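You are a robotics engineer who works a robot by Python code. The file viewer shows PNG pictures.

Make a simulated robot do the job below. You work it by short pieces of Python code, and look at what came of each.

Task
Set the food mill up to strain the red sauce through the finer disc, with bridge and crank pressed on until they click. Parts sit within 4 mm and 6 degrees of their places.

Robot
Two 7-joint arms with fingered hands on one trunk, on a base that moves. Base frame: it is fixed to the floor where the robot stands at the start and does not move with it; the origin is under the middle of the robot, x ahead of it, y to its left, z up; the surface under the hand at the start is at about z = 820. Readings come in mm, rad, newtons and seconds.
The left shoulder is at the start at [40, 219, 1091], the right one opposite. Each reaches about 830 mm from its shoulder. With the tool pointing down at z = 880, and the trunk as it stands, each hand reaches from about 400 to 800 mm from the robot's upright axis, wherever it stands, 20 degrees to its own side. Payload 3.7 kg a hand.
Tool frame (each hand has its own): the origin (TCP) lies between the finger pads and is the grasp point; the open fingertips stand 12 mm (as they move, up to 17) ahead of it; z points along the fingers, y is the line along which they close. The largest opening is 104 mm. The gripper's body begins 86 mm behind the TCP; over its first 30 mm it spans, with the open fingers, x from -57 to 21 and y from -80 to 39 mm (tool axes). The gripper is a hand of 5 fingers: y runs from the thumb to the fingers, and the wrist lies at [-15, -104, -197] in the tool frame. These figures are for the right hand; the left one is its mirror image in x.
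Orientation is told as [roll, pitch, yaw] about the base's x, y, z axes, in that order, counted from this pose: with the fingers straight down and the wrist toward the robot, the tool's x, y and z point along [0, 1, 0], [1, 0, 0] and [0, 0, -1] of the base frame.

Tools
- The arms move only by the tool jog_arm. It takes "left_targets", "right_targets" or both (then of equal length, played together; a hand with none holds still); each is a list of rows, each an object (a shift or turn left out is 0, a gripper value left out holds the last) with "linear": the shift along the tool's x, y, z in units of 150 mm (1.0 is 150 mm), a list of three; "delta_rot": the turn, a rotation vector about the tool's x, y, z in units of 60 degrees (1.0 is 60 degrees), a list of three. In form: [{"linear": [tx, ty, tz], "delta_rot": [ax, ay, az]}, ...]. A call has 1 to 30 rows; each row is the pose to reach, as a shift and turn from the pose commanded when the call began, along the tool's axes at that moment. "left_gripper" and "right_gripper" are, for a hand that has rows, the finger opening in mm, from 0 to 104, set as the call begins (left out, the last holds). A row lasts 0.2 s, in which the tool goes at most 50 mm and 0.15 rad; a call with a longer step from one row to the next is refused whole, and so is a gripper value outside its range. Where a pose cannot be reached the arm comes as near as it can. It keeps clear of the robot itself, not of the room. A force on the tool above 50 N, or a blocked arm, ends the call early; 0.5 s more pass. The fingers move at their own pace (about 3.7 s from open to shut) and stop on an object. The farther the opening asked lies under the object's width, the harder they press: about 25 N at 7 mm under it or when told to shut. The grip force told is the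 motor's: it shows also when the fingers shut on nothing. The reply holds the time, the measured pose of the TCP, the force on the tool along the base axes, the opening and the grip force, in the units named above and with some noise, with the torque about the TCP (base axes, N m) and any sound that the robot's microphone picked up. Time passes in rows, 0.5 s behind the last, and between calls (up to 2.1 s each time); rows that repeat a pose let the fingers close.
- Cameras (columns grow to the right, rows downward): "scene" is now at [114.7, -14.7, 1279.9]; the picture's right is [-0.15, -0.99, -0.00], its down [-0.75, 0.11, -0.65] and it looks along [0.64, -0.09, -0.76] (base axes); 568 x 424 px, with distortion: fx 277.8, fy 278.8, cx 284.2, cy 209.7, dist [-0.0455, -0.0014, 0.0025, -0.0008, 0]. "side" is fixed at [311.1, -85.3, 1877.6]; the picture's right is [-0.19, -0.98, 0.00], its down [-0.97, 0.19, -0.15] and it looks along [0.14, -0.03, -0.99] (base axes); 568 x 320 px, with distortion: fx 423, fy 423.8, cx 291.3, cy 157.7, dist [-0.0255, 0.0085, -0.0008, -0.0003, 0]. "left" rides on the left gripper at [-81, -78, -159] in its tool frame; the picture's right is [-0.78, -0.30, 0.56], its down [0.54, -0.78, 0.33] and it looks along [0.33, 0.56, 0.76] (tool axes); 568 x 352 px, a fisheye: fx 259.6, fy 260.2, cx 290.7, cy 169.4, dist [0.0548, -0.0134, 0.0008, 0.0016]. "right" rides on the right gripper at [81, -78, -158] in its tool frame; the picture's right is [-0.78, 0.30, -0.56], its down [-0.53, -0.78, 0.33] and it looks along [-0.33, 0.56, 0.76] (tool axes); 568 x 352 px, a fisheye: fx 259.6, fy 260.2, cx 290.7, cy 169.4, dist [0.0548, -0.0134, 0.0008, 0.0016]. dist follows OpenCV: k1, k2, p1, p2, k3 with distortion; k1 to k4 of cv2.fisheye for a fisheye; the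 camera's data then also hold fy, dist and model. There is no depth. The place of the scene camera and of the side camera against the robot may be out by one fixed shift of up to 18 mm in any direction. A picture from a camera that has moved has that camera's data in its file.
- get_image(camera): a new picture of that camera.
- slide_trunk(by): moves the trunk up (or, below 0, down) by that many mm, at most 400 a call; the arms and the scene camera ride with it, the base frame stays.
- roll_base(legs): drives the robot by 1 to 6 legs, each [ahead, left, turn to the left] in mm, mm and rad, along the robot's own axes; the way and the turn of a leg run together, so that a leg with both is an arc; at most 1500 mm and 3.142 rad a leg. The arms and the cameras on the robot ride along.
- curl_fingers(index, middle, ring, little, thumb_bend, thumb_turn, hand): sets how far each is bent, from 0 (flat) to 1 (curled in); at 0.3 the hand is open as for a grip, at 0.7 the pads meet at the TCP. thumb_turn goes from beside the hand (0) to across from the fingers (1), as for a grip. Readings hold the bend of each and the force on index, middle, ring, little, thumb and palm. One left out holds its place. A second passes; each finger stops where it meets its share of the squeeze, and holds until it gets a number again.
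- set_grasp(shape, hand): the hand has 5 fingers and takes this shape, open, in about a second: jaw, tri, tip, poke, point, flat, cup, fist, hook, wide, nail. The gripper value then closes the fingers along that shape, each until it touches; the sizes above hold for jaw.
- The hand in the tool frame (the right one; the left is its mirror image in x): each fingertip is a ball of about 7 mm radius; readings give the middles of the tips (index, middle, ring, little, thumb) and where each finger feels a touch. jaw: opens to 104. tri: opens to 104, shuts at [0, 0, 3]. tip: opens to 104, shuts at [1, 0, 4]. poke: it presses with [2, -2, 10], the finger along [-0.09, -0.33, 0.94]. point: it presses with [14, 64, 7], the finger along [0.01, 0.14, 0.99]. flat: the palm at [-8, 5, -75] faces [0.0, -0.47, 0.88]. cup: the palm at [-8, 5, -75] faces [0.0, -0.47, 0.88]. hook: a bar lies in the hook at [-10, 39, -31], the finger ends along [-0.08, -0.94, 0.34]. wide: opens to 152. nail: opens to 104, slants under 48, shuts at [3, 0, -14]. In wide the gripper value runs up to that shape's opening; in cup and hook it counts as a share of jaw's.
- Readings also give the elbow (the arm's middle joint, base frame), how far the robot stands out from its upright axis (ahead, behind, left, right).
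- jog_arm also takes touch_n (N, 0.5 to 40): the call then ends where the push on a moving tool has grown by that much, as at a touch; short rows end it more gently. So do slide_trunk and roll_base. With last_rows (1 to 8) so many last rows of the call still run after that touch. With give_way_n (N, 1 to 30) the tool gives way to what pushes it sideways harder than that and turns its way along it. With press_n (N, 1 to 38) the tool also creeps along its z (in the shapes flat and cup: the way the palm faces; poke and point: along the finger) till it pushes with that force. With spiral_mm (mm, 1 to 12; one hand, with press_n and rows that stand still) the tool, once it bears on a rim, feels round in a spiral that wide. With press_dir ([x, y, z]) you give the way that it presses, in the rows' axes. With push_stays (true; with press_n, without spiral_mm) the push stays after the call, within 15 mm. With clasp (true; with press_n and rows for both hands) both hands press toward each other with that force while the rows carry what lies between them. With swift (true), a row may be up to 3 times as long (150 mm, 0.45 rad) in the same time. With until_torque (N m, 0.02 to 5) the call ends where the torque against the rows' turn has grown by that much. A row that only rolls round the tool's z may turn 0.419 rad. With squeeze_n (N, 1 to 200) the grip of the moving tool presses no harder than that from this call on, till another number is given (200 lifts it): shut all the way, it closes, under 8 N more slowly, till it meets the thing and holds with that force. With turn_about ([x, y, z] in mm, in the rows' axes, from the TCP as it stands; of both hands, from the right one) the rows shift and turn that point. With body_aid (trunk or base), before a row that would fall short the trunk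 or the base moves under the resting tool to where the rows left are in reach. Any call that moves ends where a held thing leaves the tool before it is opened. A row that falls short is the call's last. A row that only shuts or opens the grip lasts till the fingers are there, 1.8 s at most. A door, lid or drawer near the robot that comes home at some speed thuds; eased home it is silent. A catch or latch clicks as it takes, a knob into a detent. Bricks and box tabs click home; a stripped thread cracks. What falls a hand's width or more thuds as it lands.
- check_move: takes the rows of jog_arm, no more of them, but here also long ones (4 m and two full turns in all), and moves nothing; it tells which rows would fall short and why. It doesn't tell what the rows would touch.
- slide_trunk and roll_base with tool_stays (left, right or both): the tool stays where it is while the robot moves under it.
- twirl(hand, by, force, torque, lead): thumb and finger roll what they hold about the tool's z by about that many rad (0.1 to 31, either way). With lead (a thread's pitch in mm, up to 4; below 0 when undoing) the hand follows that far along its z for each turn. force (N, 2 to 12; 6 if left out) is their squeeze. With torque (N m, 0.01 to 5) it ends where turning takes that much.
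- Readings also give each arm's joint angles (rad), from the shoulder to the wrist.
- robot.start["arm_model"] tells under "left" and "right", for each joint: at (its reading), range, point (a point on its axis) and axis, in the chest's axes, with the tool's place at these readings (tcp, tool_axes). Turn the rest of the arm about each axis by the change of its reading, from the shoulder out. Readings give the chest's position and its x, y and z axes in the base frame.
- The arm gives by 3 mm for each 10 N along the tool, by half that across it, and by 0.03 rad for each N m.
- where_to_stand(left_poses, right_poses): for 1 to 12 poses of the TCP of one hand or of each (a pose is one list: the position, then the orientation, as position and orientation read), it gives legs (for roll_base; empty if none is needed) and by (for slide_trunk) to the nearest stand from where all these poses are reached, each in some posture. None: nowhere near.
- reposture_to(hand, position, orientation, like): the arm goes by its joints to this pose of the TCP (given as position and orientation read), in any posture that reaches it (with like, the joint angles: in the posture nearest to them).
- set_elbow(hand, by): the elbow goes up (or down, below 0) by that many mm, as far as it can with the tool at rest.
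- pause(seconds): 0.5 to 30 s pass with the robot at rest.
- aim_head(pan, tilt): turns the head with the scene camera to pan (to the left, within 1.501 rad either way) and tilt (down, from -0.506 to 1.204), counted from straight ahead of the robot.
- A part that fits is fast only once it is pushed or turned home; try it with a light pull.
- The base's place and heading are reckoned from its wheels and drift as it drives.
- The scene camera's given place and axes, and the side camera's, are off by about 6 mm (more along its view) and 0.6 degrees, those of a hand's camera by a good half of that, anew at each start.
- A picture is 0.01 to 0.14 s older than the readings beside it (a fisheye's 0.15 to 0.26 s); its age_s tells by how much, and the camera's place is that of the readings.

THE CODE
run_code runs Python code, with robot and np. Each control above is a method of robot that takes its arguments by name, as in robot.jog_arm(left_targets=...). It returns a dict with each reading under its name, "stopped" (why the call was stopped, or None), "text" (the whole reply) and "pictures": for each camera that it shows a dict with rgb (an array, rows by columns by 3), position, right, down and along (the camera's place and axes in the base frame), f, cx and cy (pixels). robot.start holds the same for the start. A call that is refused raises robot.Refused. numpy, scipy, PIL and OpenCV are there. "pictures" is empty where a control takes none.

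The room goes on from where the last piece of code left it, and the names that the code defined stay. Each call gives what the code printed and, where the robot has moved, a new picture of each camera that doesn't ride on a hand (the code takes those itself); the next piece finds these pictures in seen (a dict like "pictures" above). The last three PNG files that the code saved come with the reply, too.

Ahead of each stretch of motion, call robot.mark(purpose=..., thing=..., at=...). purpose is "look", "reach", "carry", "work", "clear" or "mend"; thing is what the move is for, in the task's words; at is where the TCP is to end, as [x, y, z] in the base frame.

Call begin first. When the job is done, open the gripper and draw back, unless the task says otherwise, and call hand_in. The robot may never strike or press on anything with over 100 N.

Request:
begin()

```text
The code runs in /workdir/runs/start0.
time: 0.0
left_position: [579.1, 155.0, 1184.8]
left_orientation: [0.0, 0.002, 0.002]
left_ft_force: [-0.1, -0.2, -0.1]
left_torque: [0.01, -0.04, -0.01]
left_finger_gap: 103.6
left_finger_force: 0.1
left_shape: jaw
left_bend: [0.3, 0.3, 0.3, 0.3, 0.3, 0.97]
left_finger forces: [0.1, 0.0, 0.1, 0.0, 0.0, 0.1]
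left_fingertips: [[-6.4, 58.0, 3.2], [11.3, 59.3, 3.5], [28.4, 59.5, 0.4], [42.8, 57.0, -18.6], [0.1, -58.5, 1.7]]
left_joint angles: [1.738, 0.309, -0.724, 1.216, 0.848, -1.965, 0.555]
left_elbow: [338.3, 301.9, 1155.4]
right_position: [450.9, -289.3, 1132.0]
right_orientation: [0.001, 0.0, 0.0]
right_ft_force: [0.7, -0.7, -0.2]
right_torque: [0.0, 0.01, -0.03]
right_finger_gap: 103.4
right_finger_force: 0.1
right_shape: jaw
right_bend: [0.3, 0.3, 0.3, 0.3, 0.3, 0.97]
right_finger forces: [0.1, 0.0, 0.1, 0.0, 0.0, 0.0]
right_fingertips: [[5.9, 57.4, 3.3], [-11.3, 58.9, 3.4], [-28.2, 58.3, 0.6], [-43.0, 56.5, -18.5], [-0.6, -58.8, 1.9]]
right_joint angles: [1.569, 0.911, -0.663, 1.864, 1.281, -2.012, 0.709]
right_elbow: [241.5, -462.3, 1107.0]
trunk travel left (down, up): [-328.0, 143.0]
robot x, y, heading: [-0.3, 2.6, -0.0]
stands out: [655.0, 385.0, 380.0, 543.0]
chest position: [2.7, -1.5, 1090.9]
chest axes: [[1.0, 0.0, -0.0022], [0.0, 1.0, 0.0009], [0.0022, -0.0009, 1.0]]
head pan, tilt: [-0.147, 0.866]
at 0 s; pictures: scene, side
```

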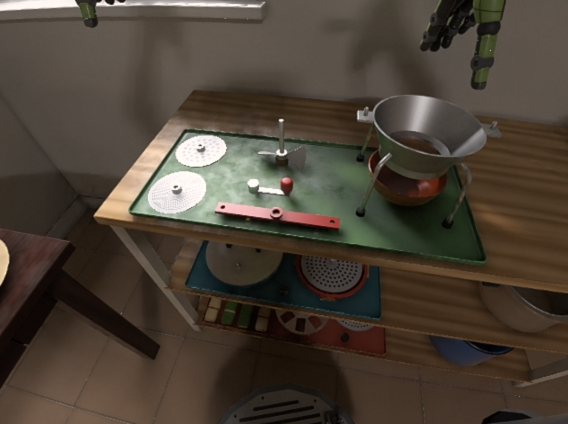

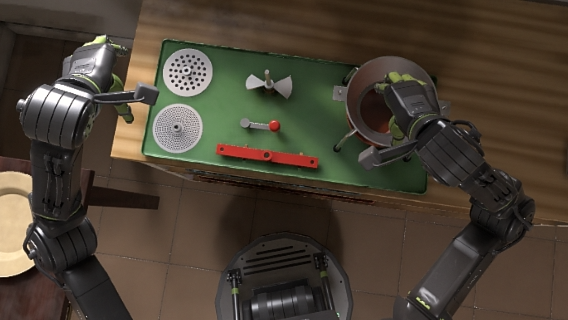

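```python
from PIL import Image
import cv2, json
print(robot.start.keys())
for k,v in robot.start.items():
    if k not in('pictures','text'): print(k, v)
P=robot.start['pictures']
for k in P: print(k, {a:b for a,b in P[k].items() if a!='rgb'})
def sv(p,name,box=None,s=3):
    im=Image.fromarray(np.asarray(p['rgb']).astype(np.uint8))
    if box: im=im.crop(box)
    im=im.resize((int(im.width*s),int(im.height*s)),Image.BICUBIC); im.save(name)
sv(P['scene'],'a.png',(110,80,510,280),4)
sv(P['side'],'b.png',(130,25,460,205),5)
```

```text
dict_keys(['stopped', 'text', 'time', 'left_position', 'left_orientation', 'left_ft_force', 'left_torque', 'left_finger_gap', 'left_finger_force', 'left_shape', 'left_bend', 'left_finger forces', 'left_fingertips', 'left_joint angles', 'left_elbow', 'right_position', 'right_orientation', 'right_ft_force', 'right_torque', 'right_finger_gap', 'right_finger_force', 'right_shape', 'right_bend', 'right_finger forces', 'right_fingertips', 'right_joint angles', 'right_elbow', 'trunk travel left (down, up)', 'robot x, y, heading', 'stands out', 'chest position', 'chest axes', 'head pan, tilt', 'pictures', 'arm_model'])
stopped None
time 0.0
left_position [579.1, 155.0, 1184.8]
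left_orientation [0.0, 0.002, 0.002]
left_ft_force [-0.1, -0.2, -0.1]
left_torque [0.01, -0.04, -0.01]
left_finger_gap 103.6
left_finger_force 0.1
left_shape jaw
left_bend [0.3, 0.3, 0.3, 0.3, 0.3, 0.97]
left_finger forces [0.1, 0.0, 0.1, 0.0, 0.0, 0.1]
left_fingertips [[-6.4, 58.0, 3.2], [11.3, 59.3, 3.5], [28.4, 59.5, 0.4], [42.8, 57.0, -18.6], [0.1, -58.5, 1.7]]
left_joint angles [1.738, 0.309, -0.724, 1.216, 0.848, -1.965, 0.555]
left_elbow [338.3, 301.9, 1155.4]
right_position [450.9, -289.3, 1132.0]
right_orientation [0.001, 0.0, 0.0]
right_ft_force [0.7, -0.7, -0.2]
right_torque [0.0, 0.01, -0.03]
right_finger_gap 103.4
right_finger_force 0.1
right_shape jaw
right_bend [0.3, 0.3, 0.3, 0.3, 0.3, 0.97]
right_finger forces [0.1, 0.0, 0.1, 0.0, 0.0, 0.0]
right_fingertips [[5.9, 57.4, 3.3], [-11.3, 58.9, 3.4], [-28.2, 58.3, 0.6], [-43.0, 56.5, -18.5], [-0.6, -58.8, 1.9]]
right_joint angles [1.569, 0.911, -0.663, 1.864, 1.281, -2.012, 0.709]
right_elbow [241.5, -462.3, 1107.0]
trunk travel left (down, up) [-328.0, 143.0]
robot x, y, heading [-0.3, 2.6, -0.0]
stands out [655.0, 385.0, 380.0, 543.0]
chest position [2.7, -1.5, 1090.9]
chest axes [[1.0, 0.0, -0.0022], [0.0, 1.0, 0.0009], [0.0022, -0.0009, 1.0]]
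head pan, tilt [-0.147, 0.866]
arm_model {'left': {'at': [1.73887, 0.30927, -0.72396, 1.21597, 0.8491, -1.96559, 0.55571], 'range': [[-1.15192, 2.96706], [-0.40143, 2.56563], [-2.56563, 2.56563], [0.03491, 2.51327], [-2.86234, 2.86234], [-2.00713, 2.00713], [-3.00197, 3.00197]], 'point': [[37.6, 151.6, 0.5], [37.6, 220.1, 0.5], [126.9, 249.1, 15.8], [336.8, 304.1, 67.0], [390.8, 268.7, 137.9], [469.1, 172.1, 293.3], [502.3, 172.0, 249.5]], 'axis': [[0.0, -1.0, 0.0009], [-0.1694, 0.0009, 0.9855], [-0.9388, -0.3044, -0.1611], [0.3369, -0.7142, -0.6135], [-0.3934, 0.4852, -0.7809], [-0.4195, -0.8505, -0.3172], [-0.6039, 0.0007, 0.7971]], 'slides': [False, False, False, False, False, False, False], 'tcp': [574.1, 156.9, 96.4], 'tool_axes': [[-0.0011, 1.0, -0.0016], [1.0, 0.0011, 0.0026], [0.0026, -0.0016, -1.0]]}, 'right': {'at': [1.5687, 0.91106, -0.66253, 1.86331, 1.28125, -2.01202, 0.70948], 'range': [[-1.15192, 2.96706], [-0.40143, 2.56563], [-2.56563, 2.56563], [0.03491, 2.51327], [-2.86234, 2.86234], [-2.00713, 2.00713], [-3.00197, 3.00197]], 'point': [[37.6, -149.7, 0.8], [37.6, -218.2, 0.9], [95.9, -293.4, 0.9], [241.7, -461.3, 16.9], [283.3, -419.0, 92.1], [340.7, -301.7, 242.4], [374.0, -301.7, 198.5]], 'axis': [[0.0, -1.0, 0.0009], [0.0001, -0.0009, -1.0], [0.6129, -0.7902, 0.0008], [-0.6231, -0.4827, 0.6154], [0.2886, 0.5894, 0.7545], [0.5187, -0.7586, 0.3943], [0.6044, -0.0008, -0.7966]], 'slides': [False, False, False, False, False, False, False], 'tcp': [445.8, -286.8, 45.4], 'tool_axes': [[0.0004, 1.0, -0.0007], [1.0, -0.0004, 0.0033], [0.0033, -0.0007, -1.0]]}}
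scene {'position': array([ 114.7,  -14.7, 1279.9]), 'right': array([-1.467e-01, -9.892e-01, -5.000e-04]), 'down': array([-0.7546,  0.1123, -0.6465]), 'along': array([ 0.6395, -0.0945, -0.7629]), 'f': 277.8, 'cx': 284.2, 'cy': 209.7, 'fy': 278.8, 'dist': array([-0.0455, -0.0014,  0.0025, -0.0008,  0.    ]), 'model': 'radial', 'age_s': 0.034}
right {'position': array([ 372.1, -208.2, 1293.2]), 'right': array([ 0.2961, -0.777 ,  0.5554]), 'down': array([-0.7777, -0.5338, -0.3321]), 'along': array([ 0.5546, -0.3337, -0.7623]), 'f': 259.6, 'cx': 290.7, 'cy': 169.4, 'fy': 260.2, 'dist': array([ 0.0548, -0.0134,  0.0008,  0.0016]), 'model': 'fisheye', 'age_s': 0.224}
left {'position': array([ 500.6,   72.7, 1342.7]), 'right': array([-0.2969, -0.7752, -0.5576]), 'down': array([-0.7773,  0.5354, -0.3305]), 'along': array([ 0.5547,  0.3353, -0.7615]), 'f': 259.6, 'cx': 290.7, 'cy': 169.4, 'fy': 260.2, 'dist': array([ 0.0548, -0.0134,  0.0008,  0.0016]), 'model': 'fisheye', 'age_s': 0.213}
side {'position': array([ 311.1,  -85.3, 1877.6]), 'right': array([-0.192 , -0.9814,  0.    ]), 'down': array([-0.9708,  0.1899, -0.1468]), 'along': array([ 0.1441, -0.0282, -0.9892]), 'f': 423.0, 'cx': 291.3, 'cy': 157.7, 'fy': 423.8, 'dist': array([-0.0255,  0.0085, -0.0008, -0.0003,  0.    ]), 'model': 'radial', 'age_s': 0.078}
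at 0 s; pictures: a.png, b.png
```

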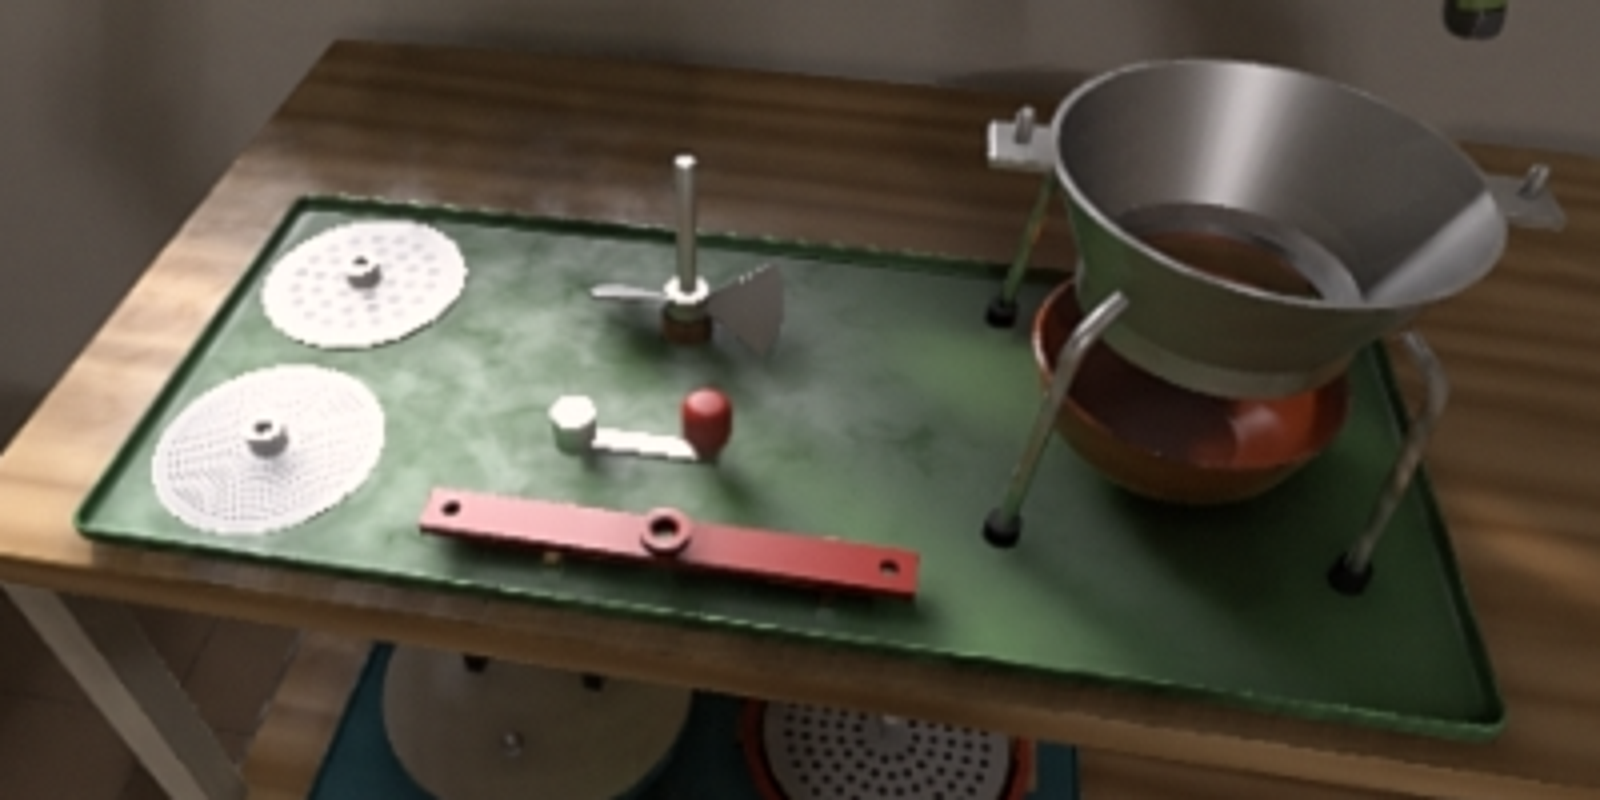

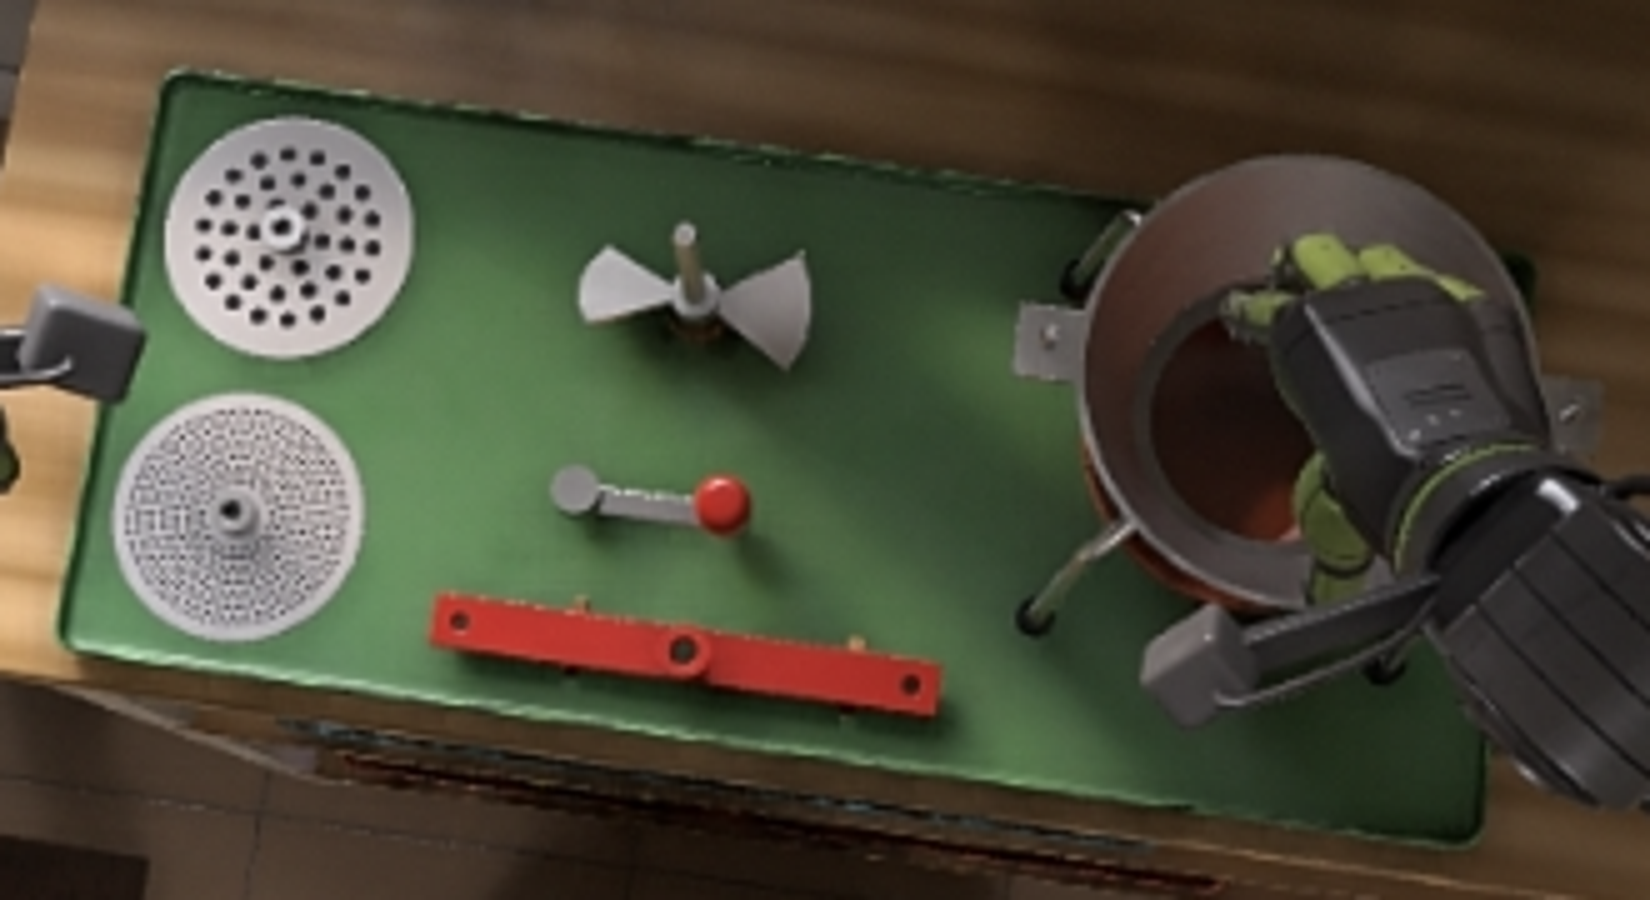

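```python
sv(P['left'],'a.png',None,2.7)
sv(P['right'],'b.png',None,2.7)
sv(P['scene'],'c.png',None,2.7)
```

```text
at 0 s; pictures: a.png, b.png, c.png
```

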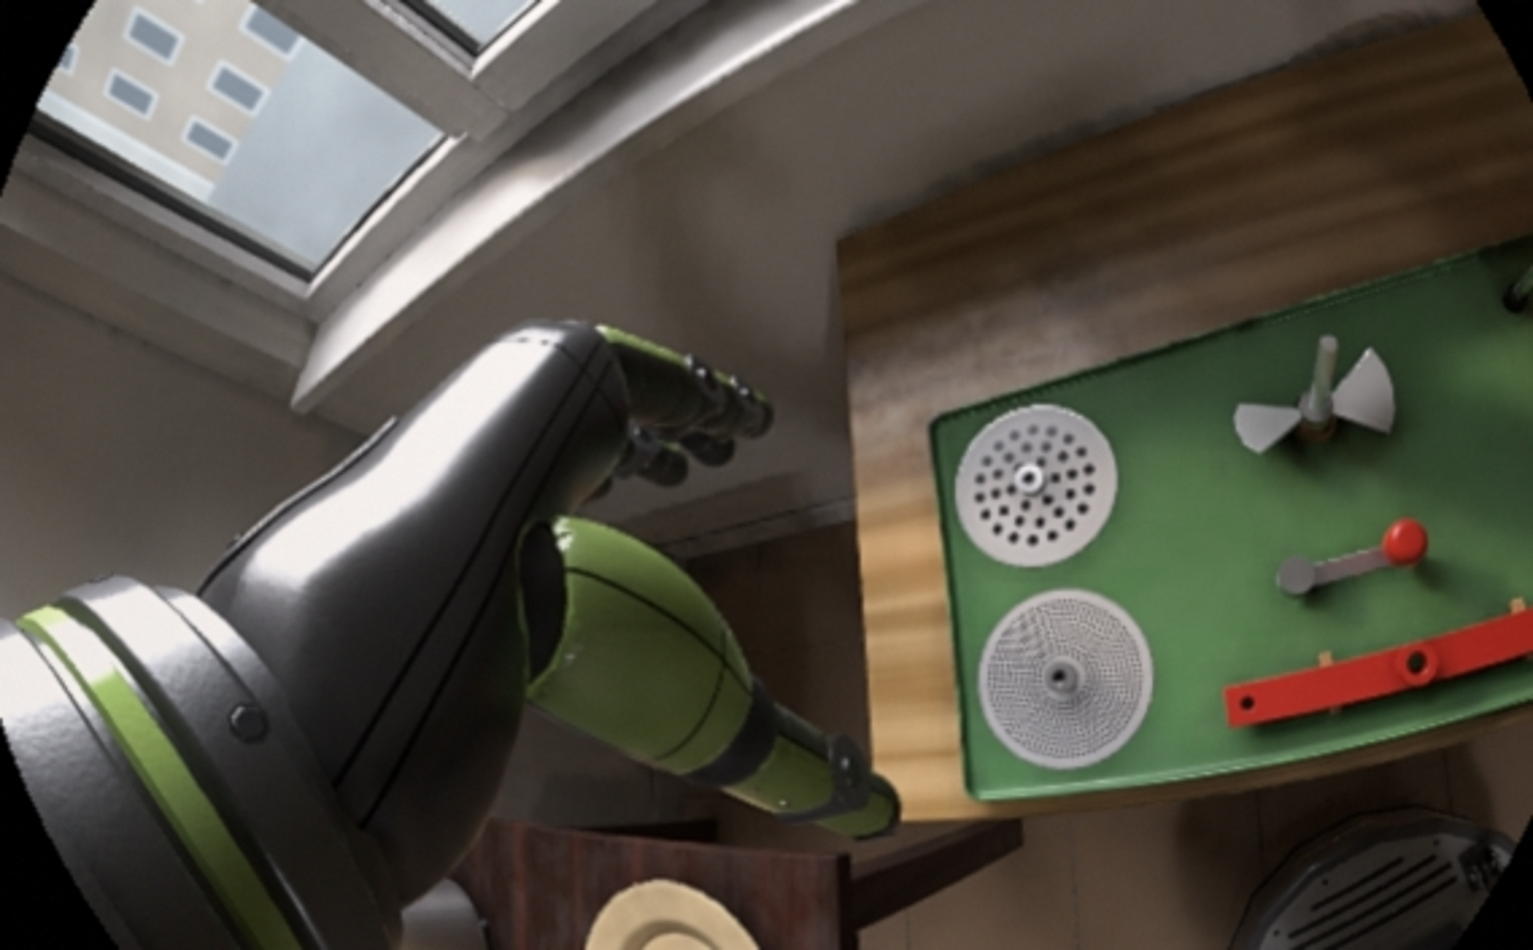

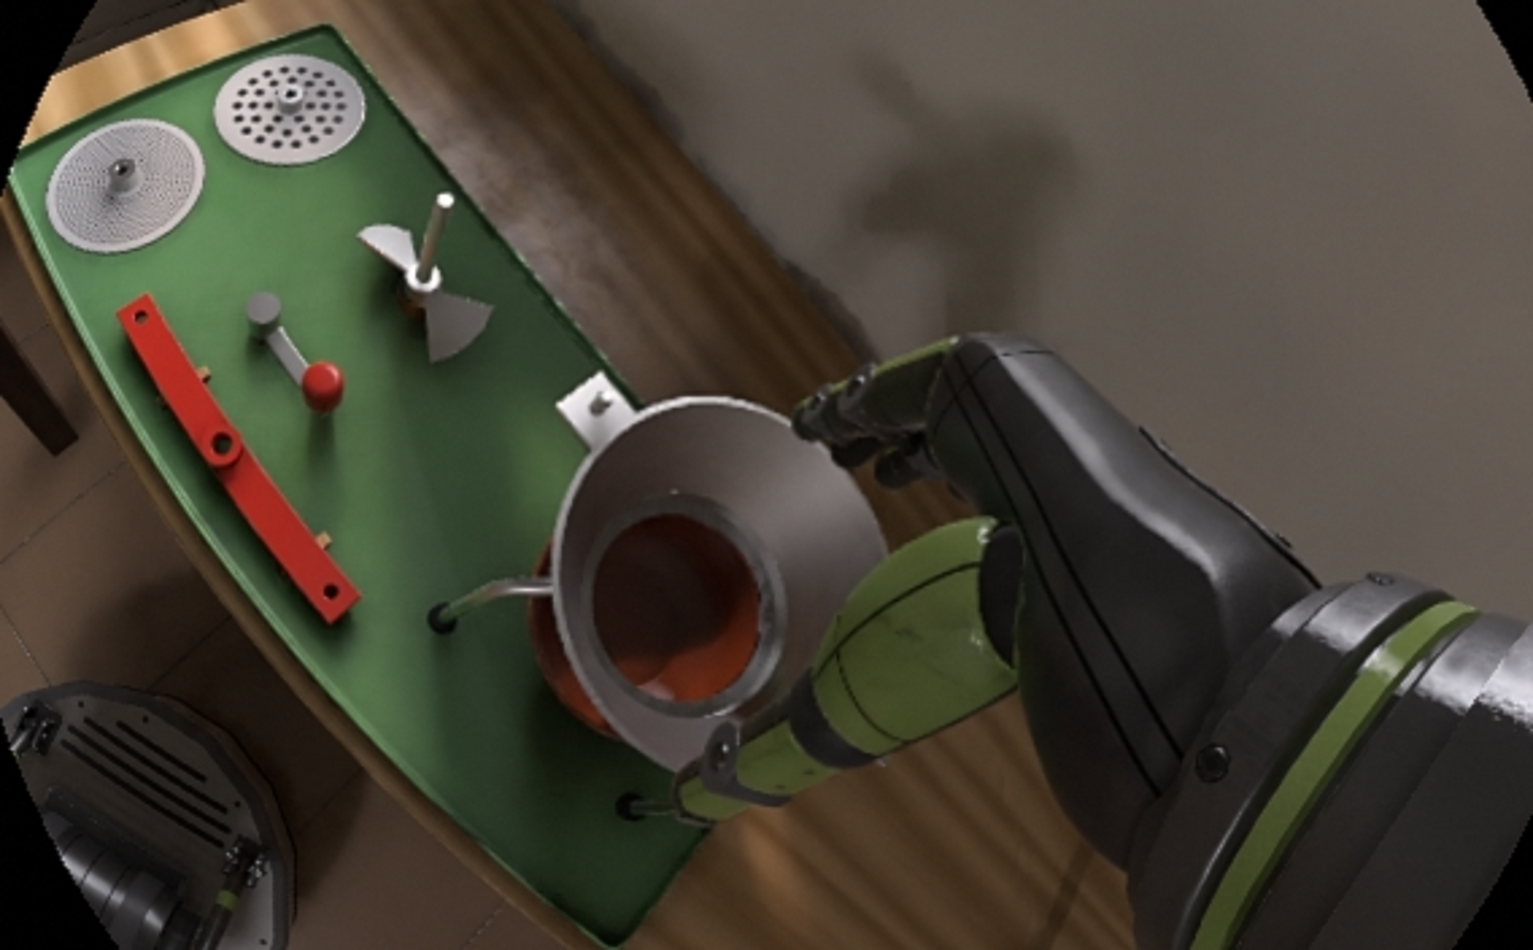

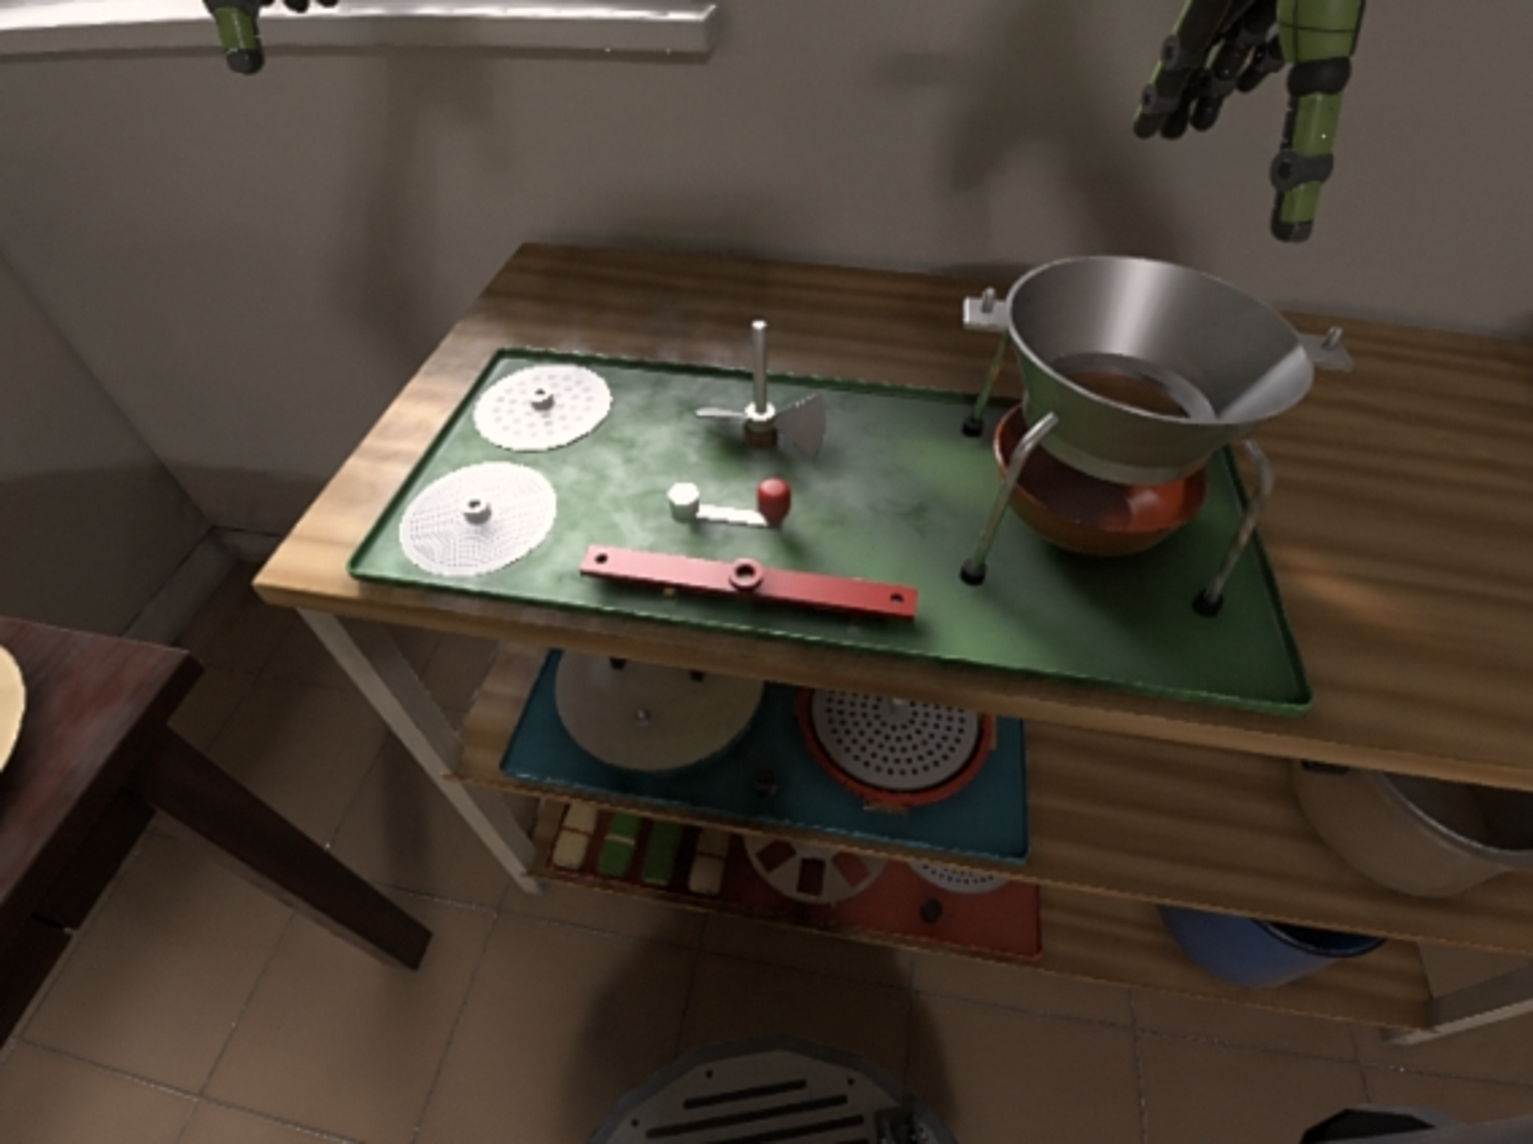

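```python
def grab(cam,n=6):
    ims=[];p=None
    for i in range(n):
        r=robot.get_image(camera=cam)
        p=r['pictures'][cam]; ims.append(np.asarray(p['rgb']).astype(float))
    p=dict(p); p['rgb']=np.mean(ims,0); 
    return p
r=robot.get_image(camera='scene'); print(r.keys()); print(r['text'])
A={c:grab(c) for c in ['scene','side','left','right']}
for k in A: print(k, {a:b for a,b in A[k].items() if a in('position','right','down','along')})
from PIL import ImageDraw
def crop(p,box,s,grid=10,gamma=1.0,pts=None):
    a=np.asarray(p['rgb']).astype(float)
    a=255*(a/255)**gamma
    x0,y0,x1,y1=box
    M=np.array([[s,0,-x0*s],[0,s,-y0*s]],float)
    im=cv2.warpAffine(a,M,(int((x1-x0)*s),int((y1-y0)*s)),flags=cv2.INTER_CUBIC)
    im=Image.fromarray(np.clip(im,0,255).astype(np.uint8)); d=ImageDraw.Draw(im)
    if grid:
        for x in range(int(np.ceil(x0/grid))*grid,int(x1),grid):
            d.line([((x-x0)*s,0),((x-x0)*s,8)],fill=(255,255,0)); d.text(((x-x0)*s+2,8),str(x),fill=(255,255,0))
        for y in range(int(np.ceil(y0/grid))*grid,int(y1),grid):
            d.line([(0,(y-y0)*s),(8,(y-y0)*s)],fill=(255,255,0)); d.text((10,(y-y0)*s-5),str(y),fill=(255,255,0))
    if pts is not None:
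        for u,v in pts:
            X,Y=(u-x0)*s,(v-y0)*s
            d.ellipse([X-1.2,Y-1.2,X+1.2,Y+1.2],fill=(0,255,255))
    return im
crop(A['scene'],(345,85,510,235),9,gamma=0.75).save('a.png')
crop(A['right'],(150,125,340,315),7,gamma=0.75).save('b.png')
crop(A['scene'],(205,110,350,240),10,gamma=0.9).save('c.png')
```

```text
dict_keys(['stopped', 'text', 'taken', 'pictures'])
taken
scene {'position': array([ 114.7,  -14.7, 1279.9]), 'right': array([-1.467e-01, -9.892e-01, -5.000e-04]), 'down': array([-0.7546,  0.1123, -0.6465]), 'along': array([ 0.6395, -0.0945, -0.7629])}
side {'position': array([ 311.1,  -85.3, 1877.6]), 'right': array([-0.192 , -0.9814,  0.    ]), 'down': array([-0.9708,  0.1899, -0.1468]), 'along': array([ 0.1441, -0.0282, -0.9892])}
left {'position': array([ 500.6,   72.7, 1342.7]), 'right': array([-0.2969, -0.7752, -0.5576]), 'down': array([-0.7773,  0.5354, -0.3305]), 'along': array([ 0.5547,  0.3353, -0.7615])}
right {'position': array([ 372.1, -208.2, 1293.2]), 'right': array([ 0.2961, -0.777 ,  0.5554]), 'down': array([-0.7777, -0.5338, -0.3321]), 'along': array([ 0.5546, -0.3337, -0.7623])}
at 0 s; pictures: a.png, b.png, c.png
```

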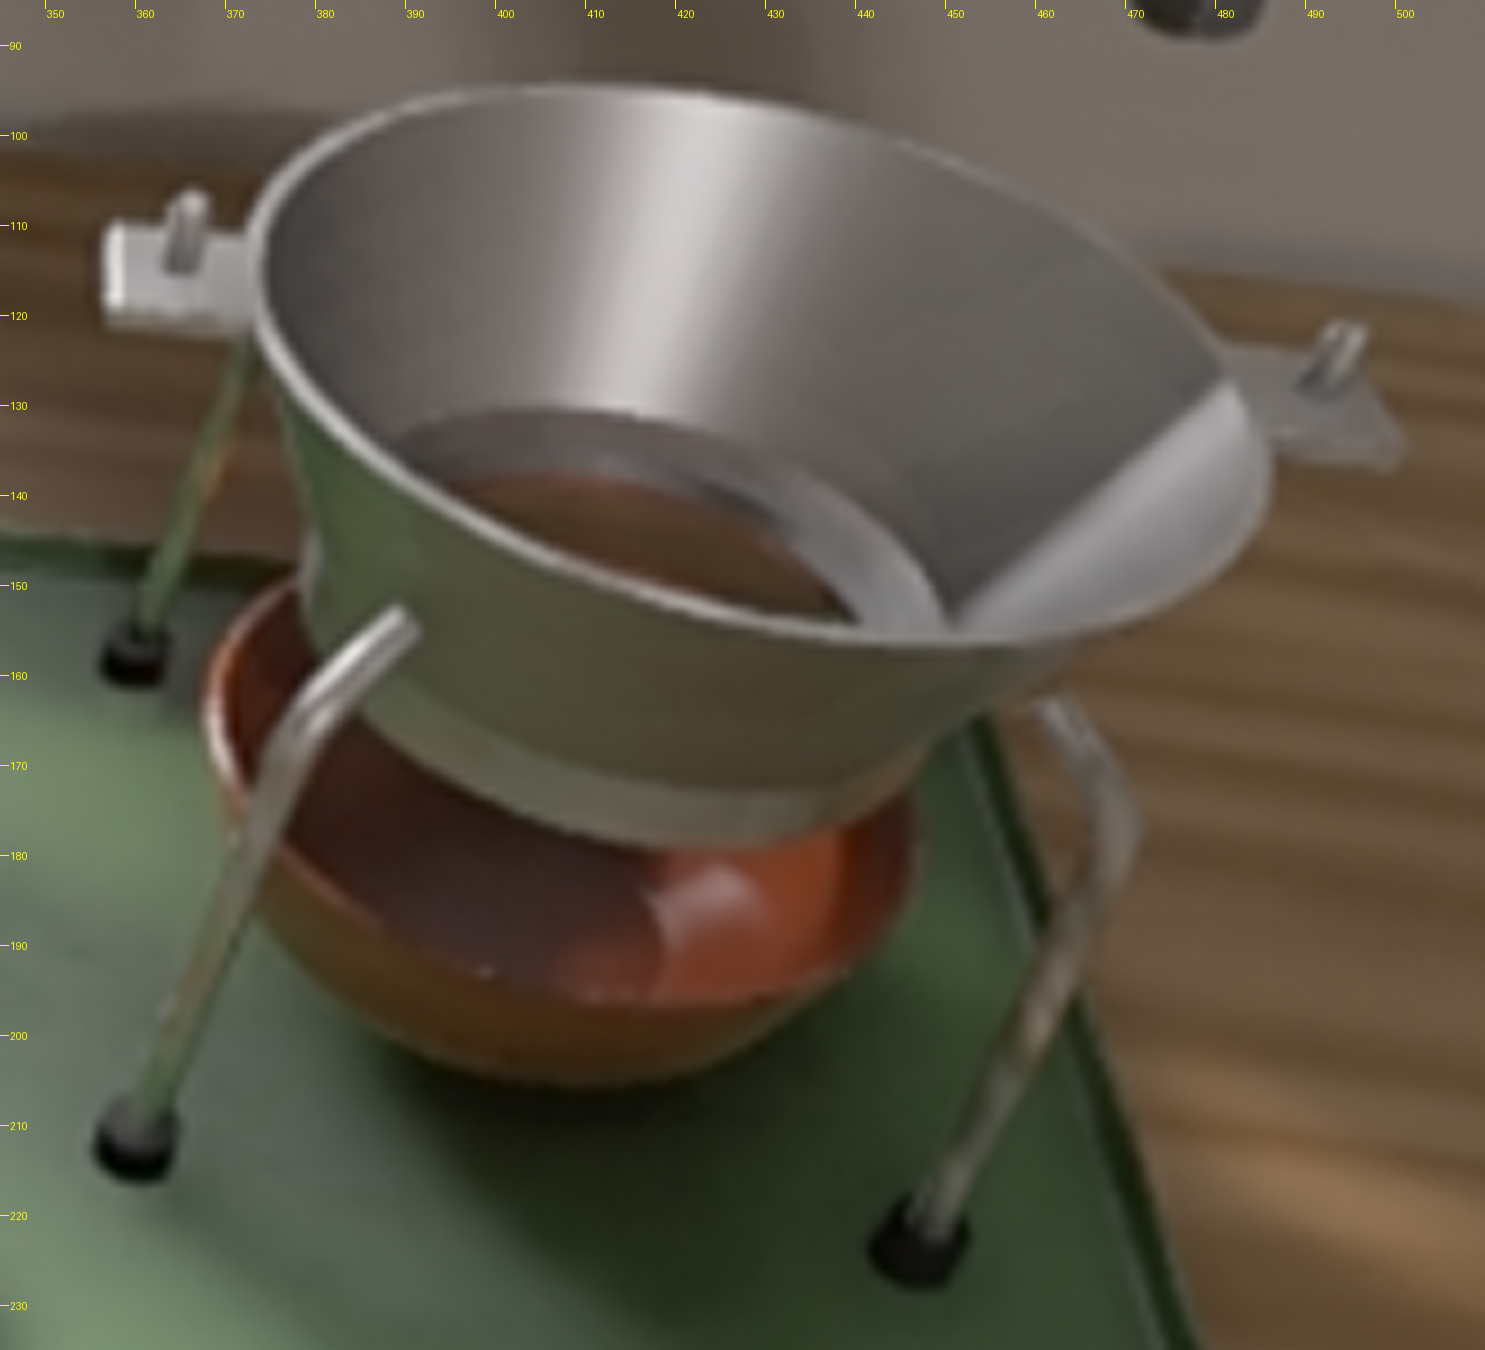

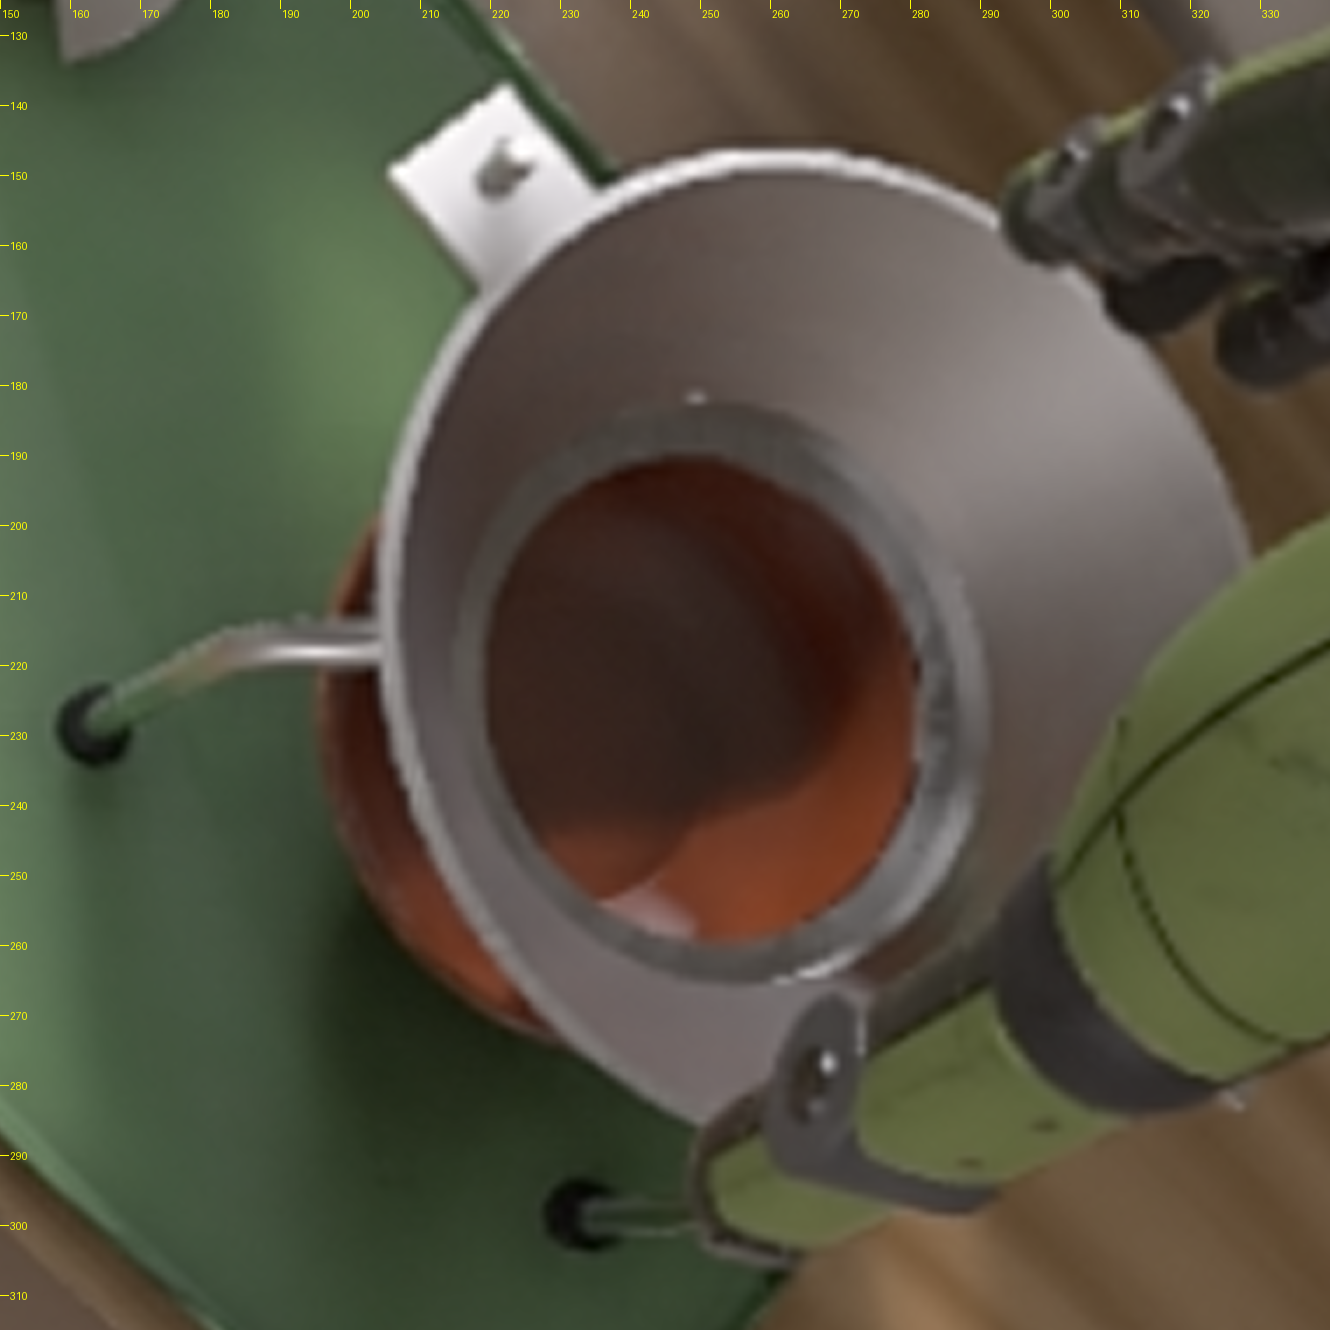

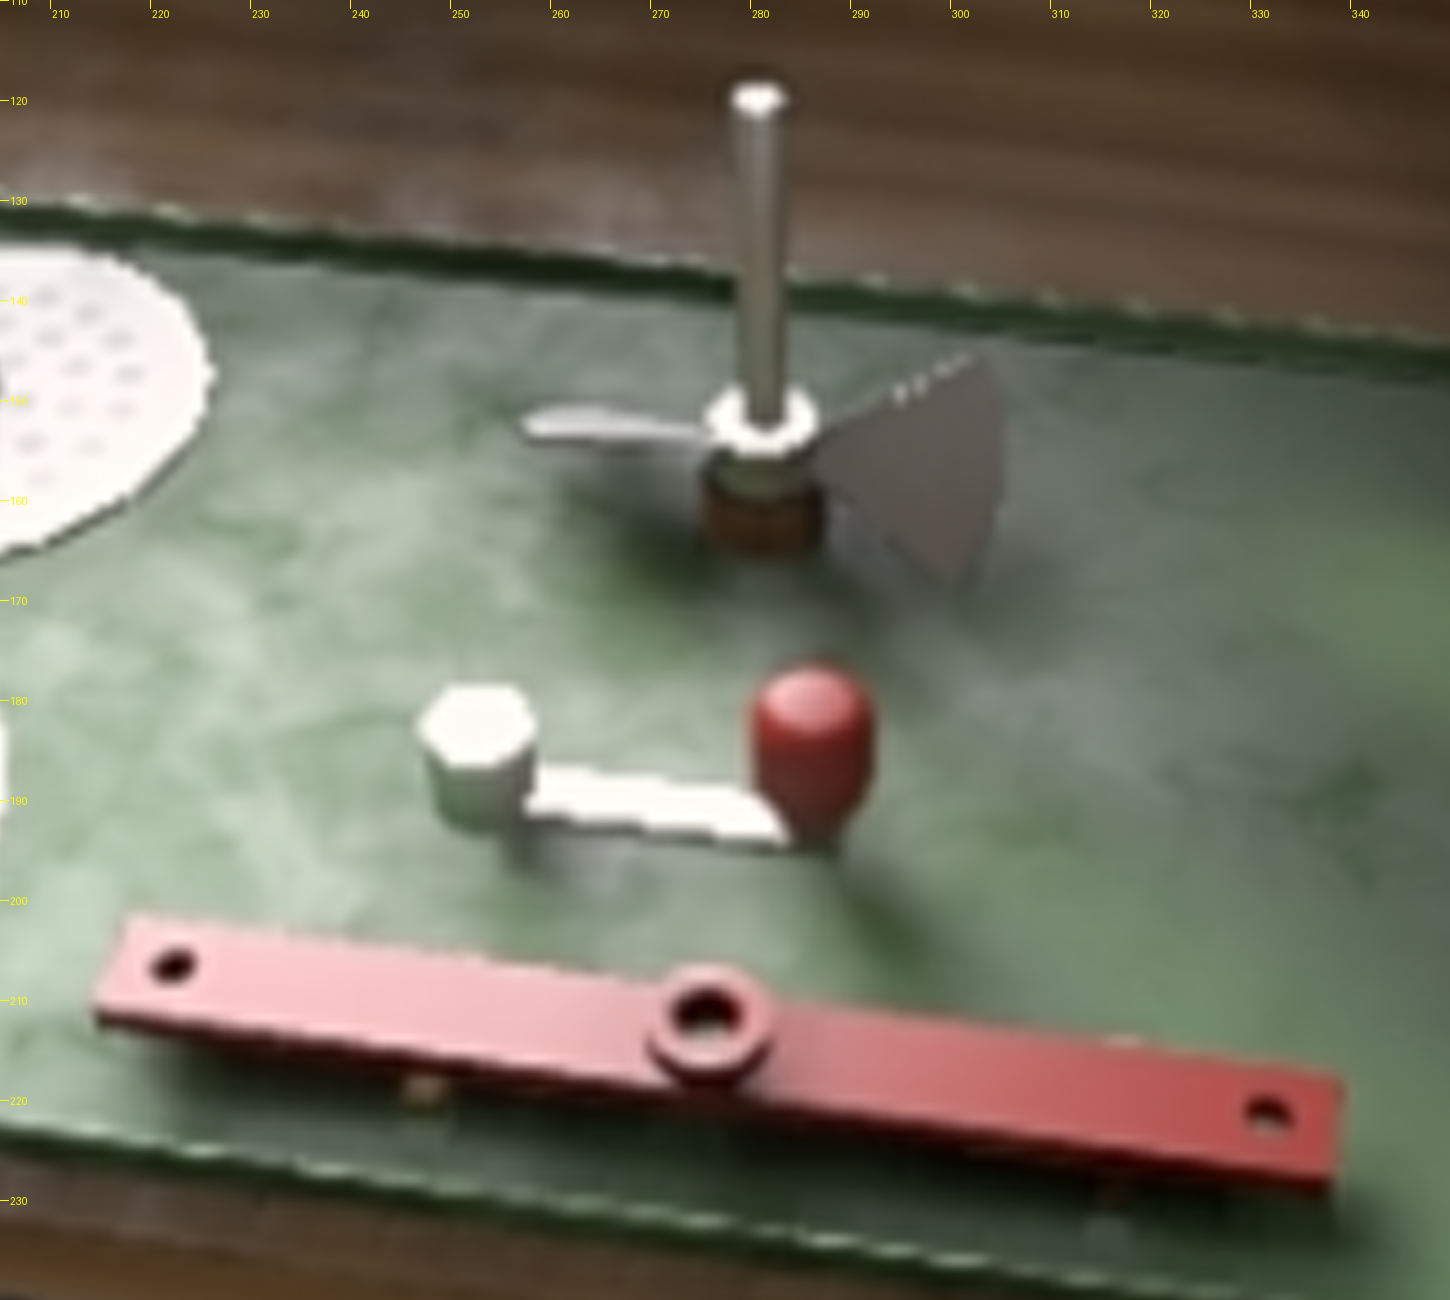

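```python
crop(A['right'],(10,10,190,240),6.5,gamma=0.8).save('a.png')
crop(A['left'],(345,110,568,295),7,gamma=0.8).save('b.png')
crop(A['side'],(145,40,355,175),7.5,gamma=0.8).save('c.png')
```

```text
at 0 s; pictures: a.png, b.png, c.png
```

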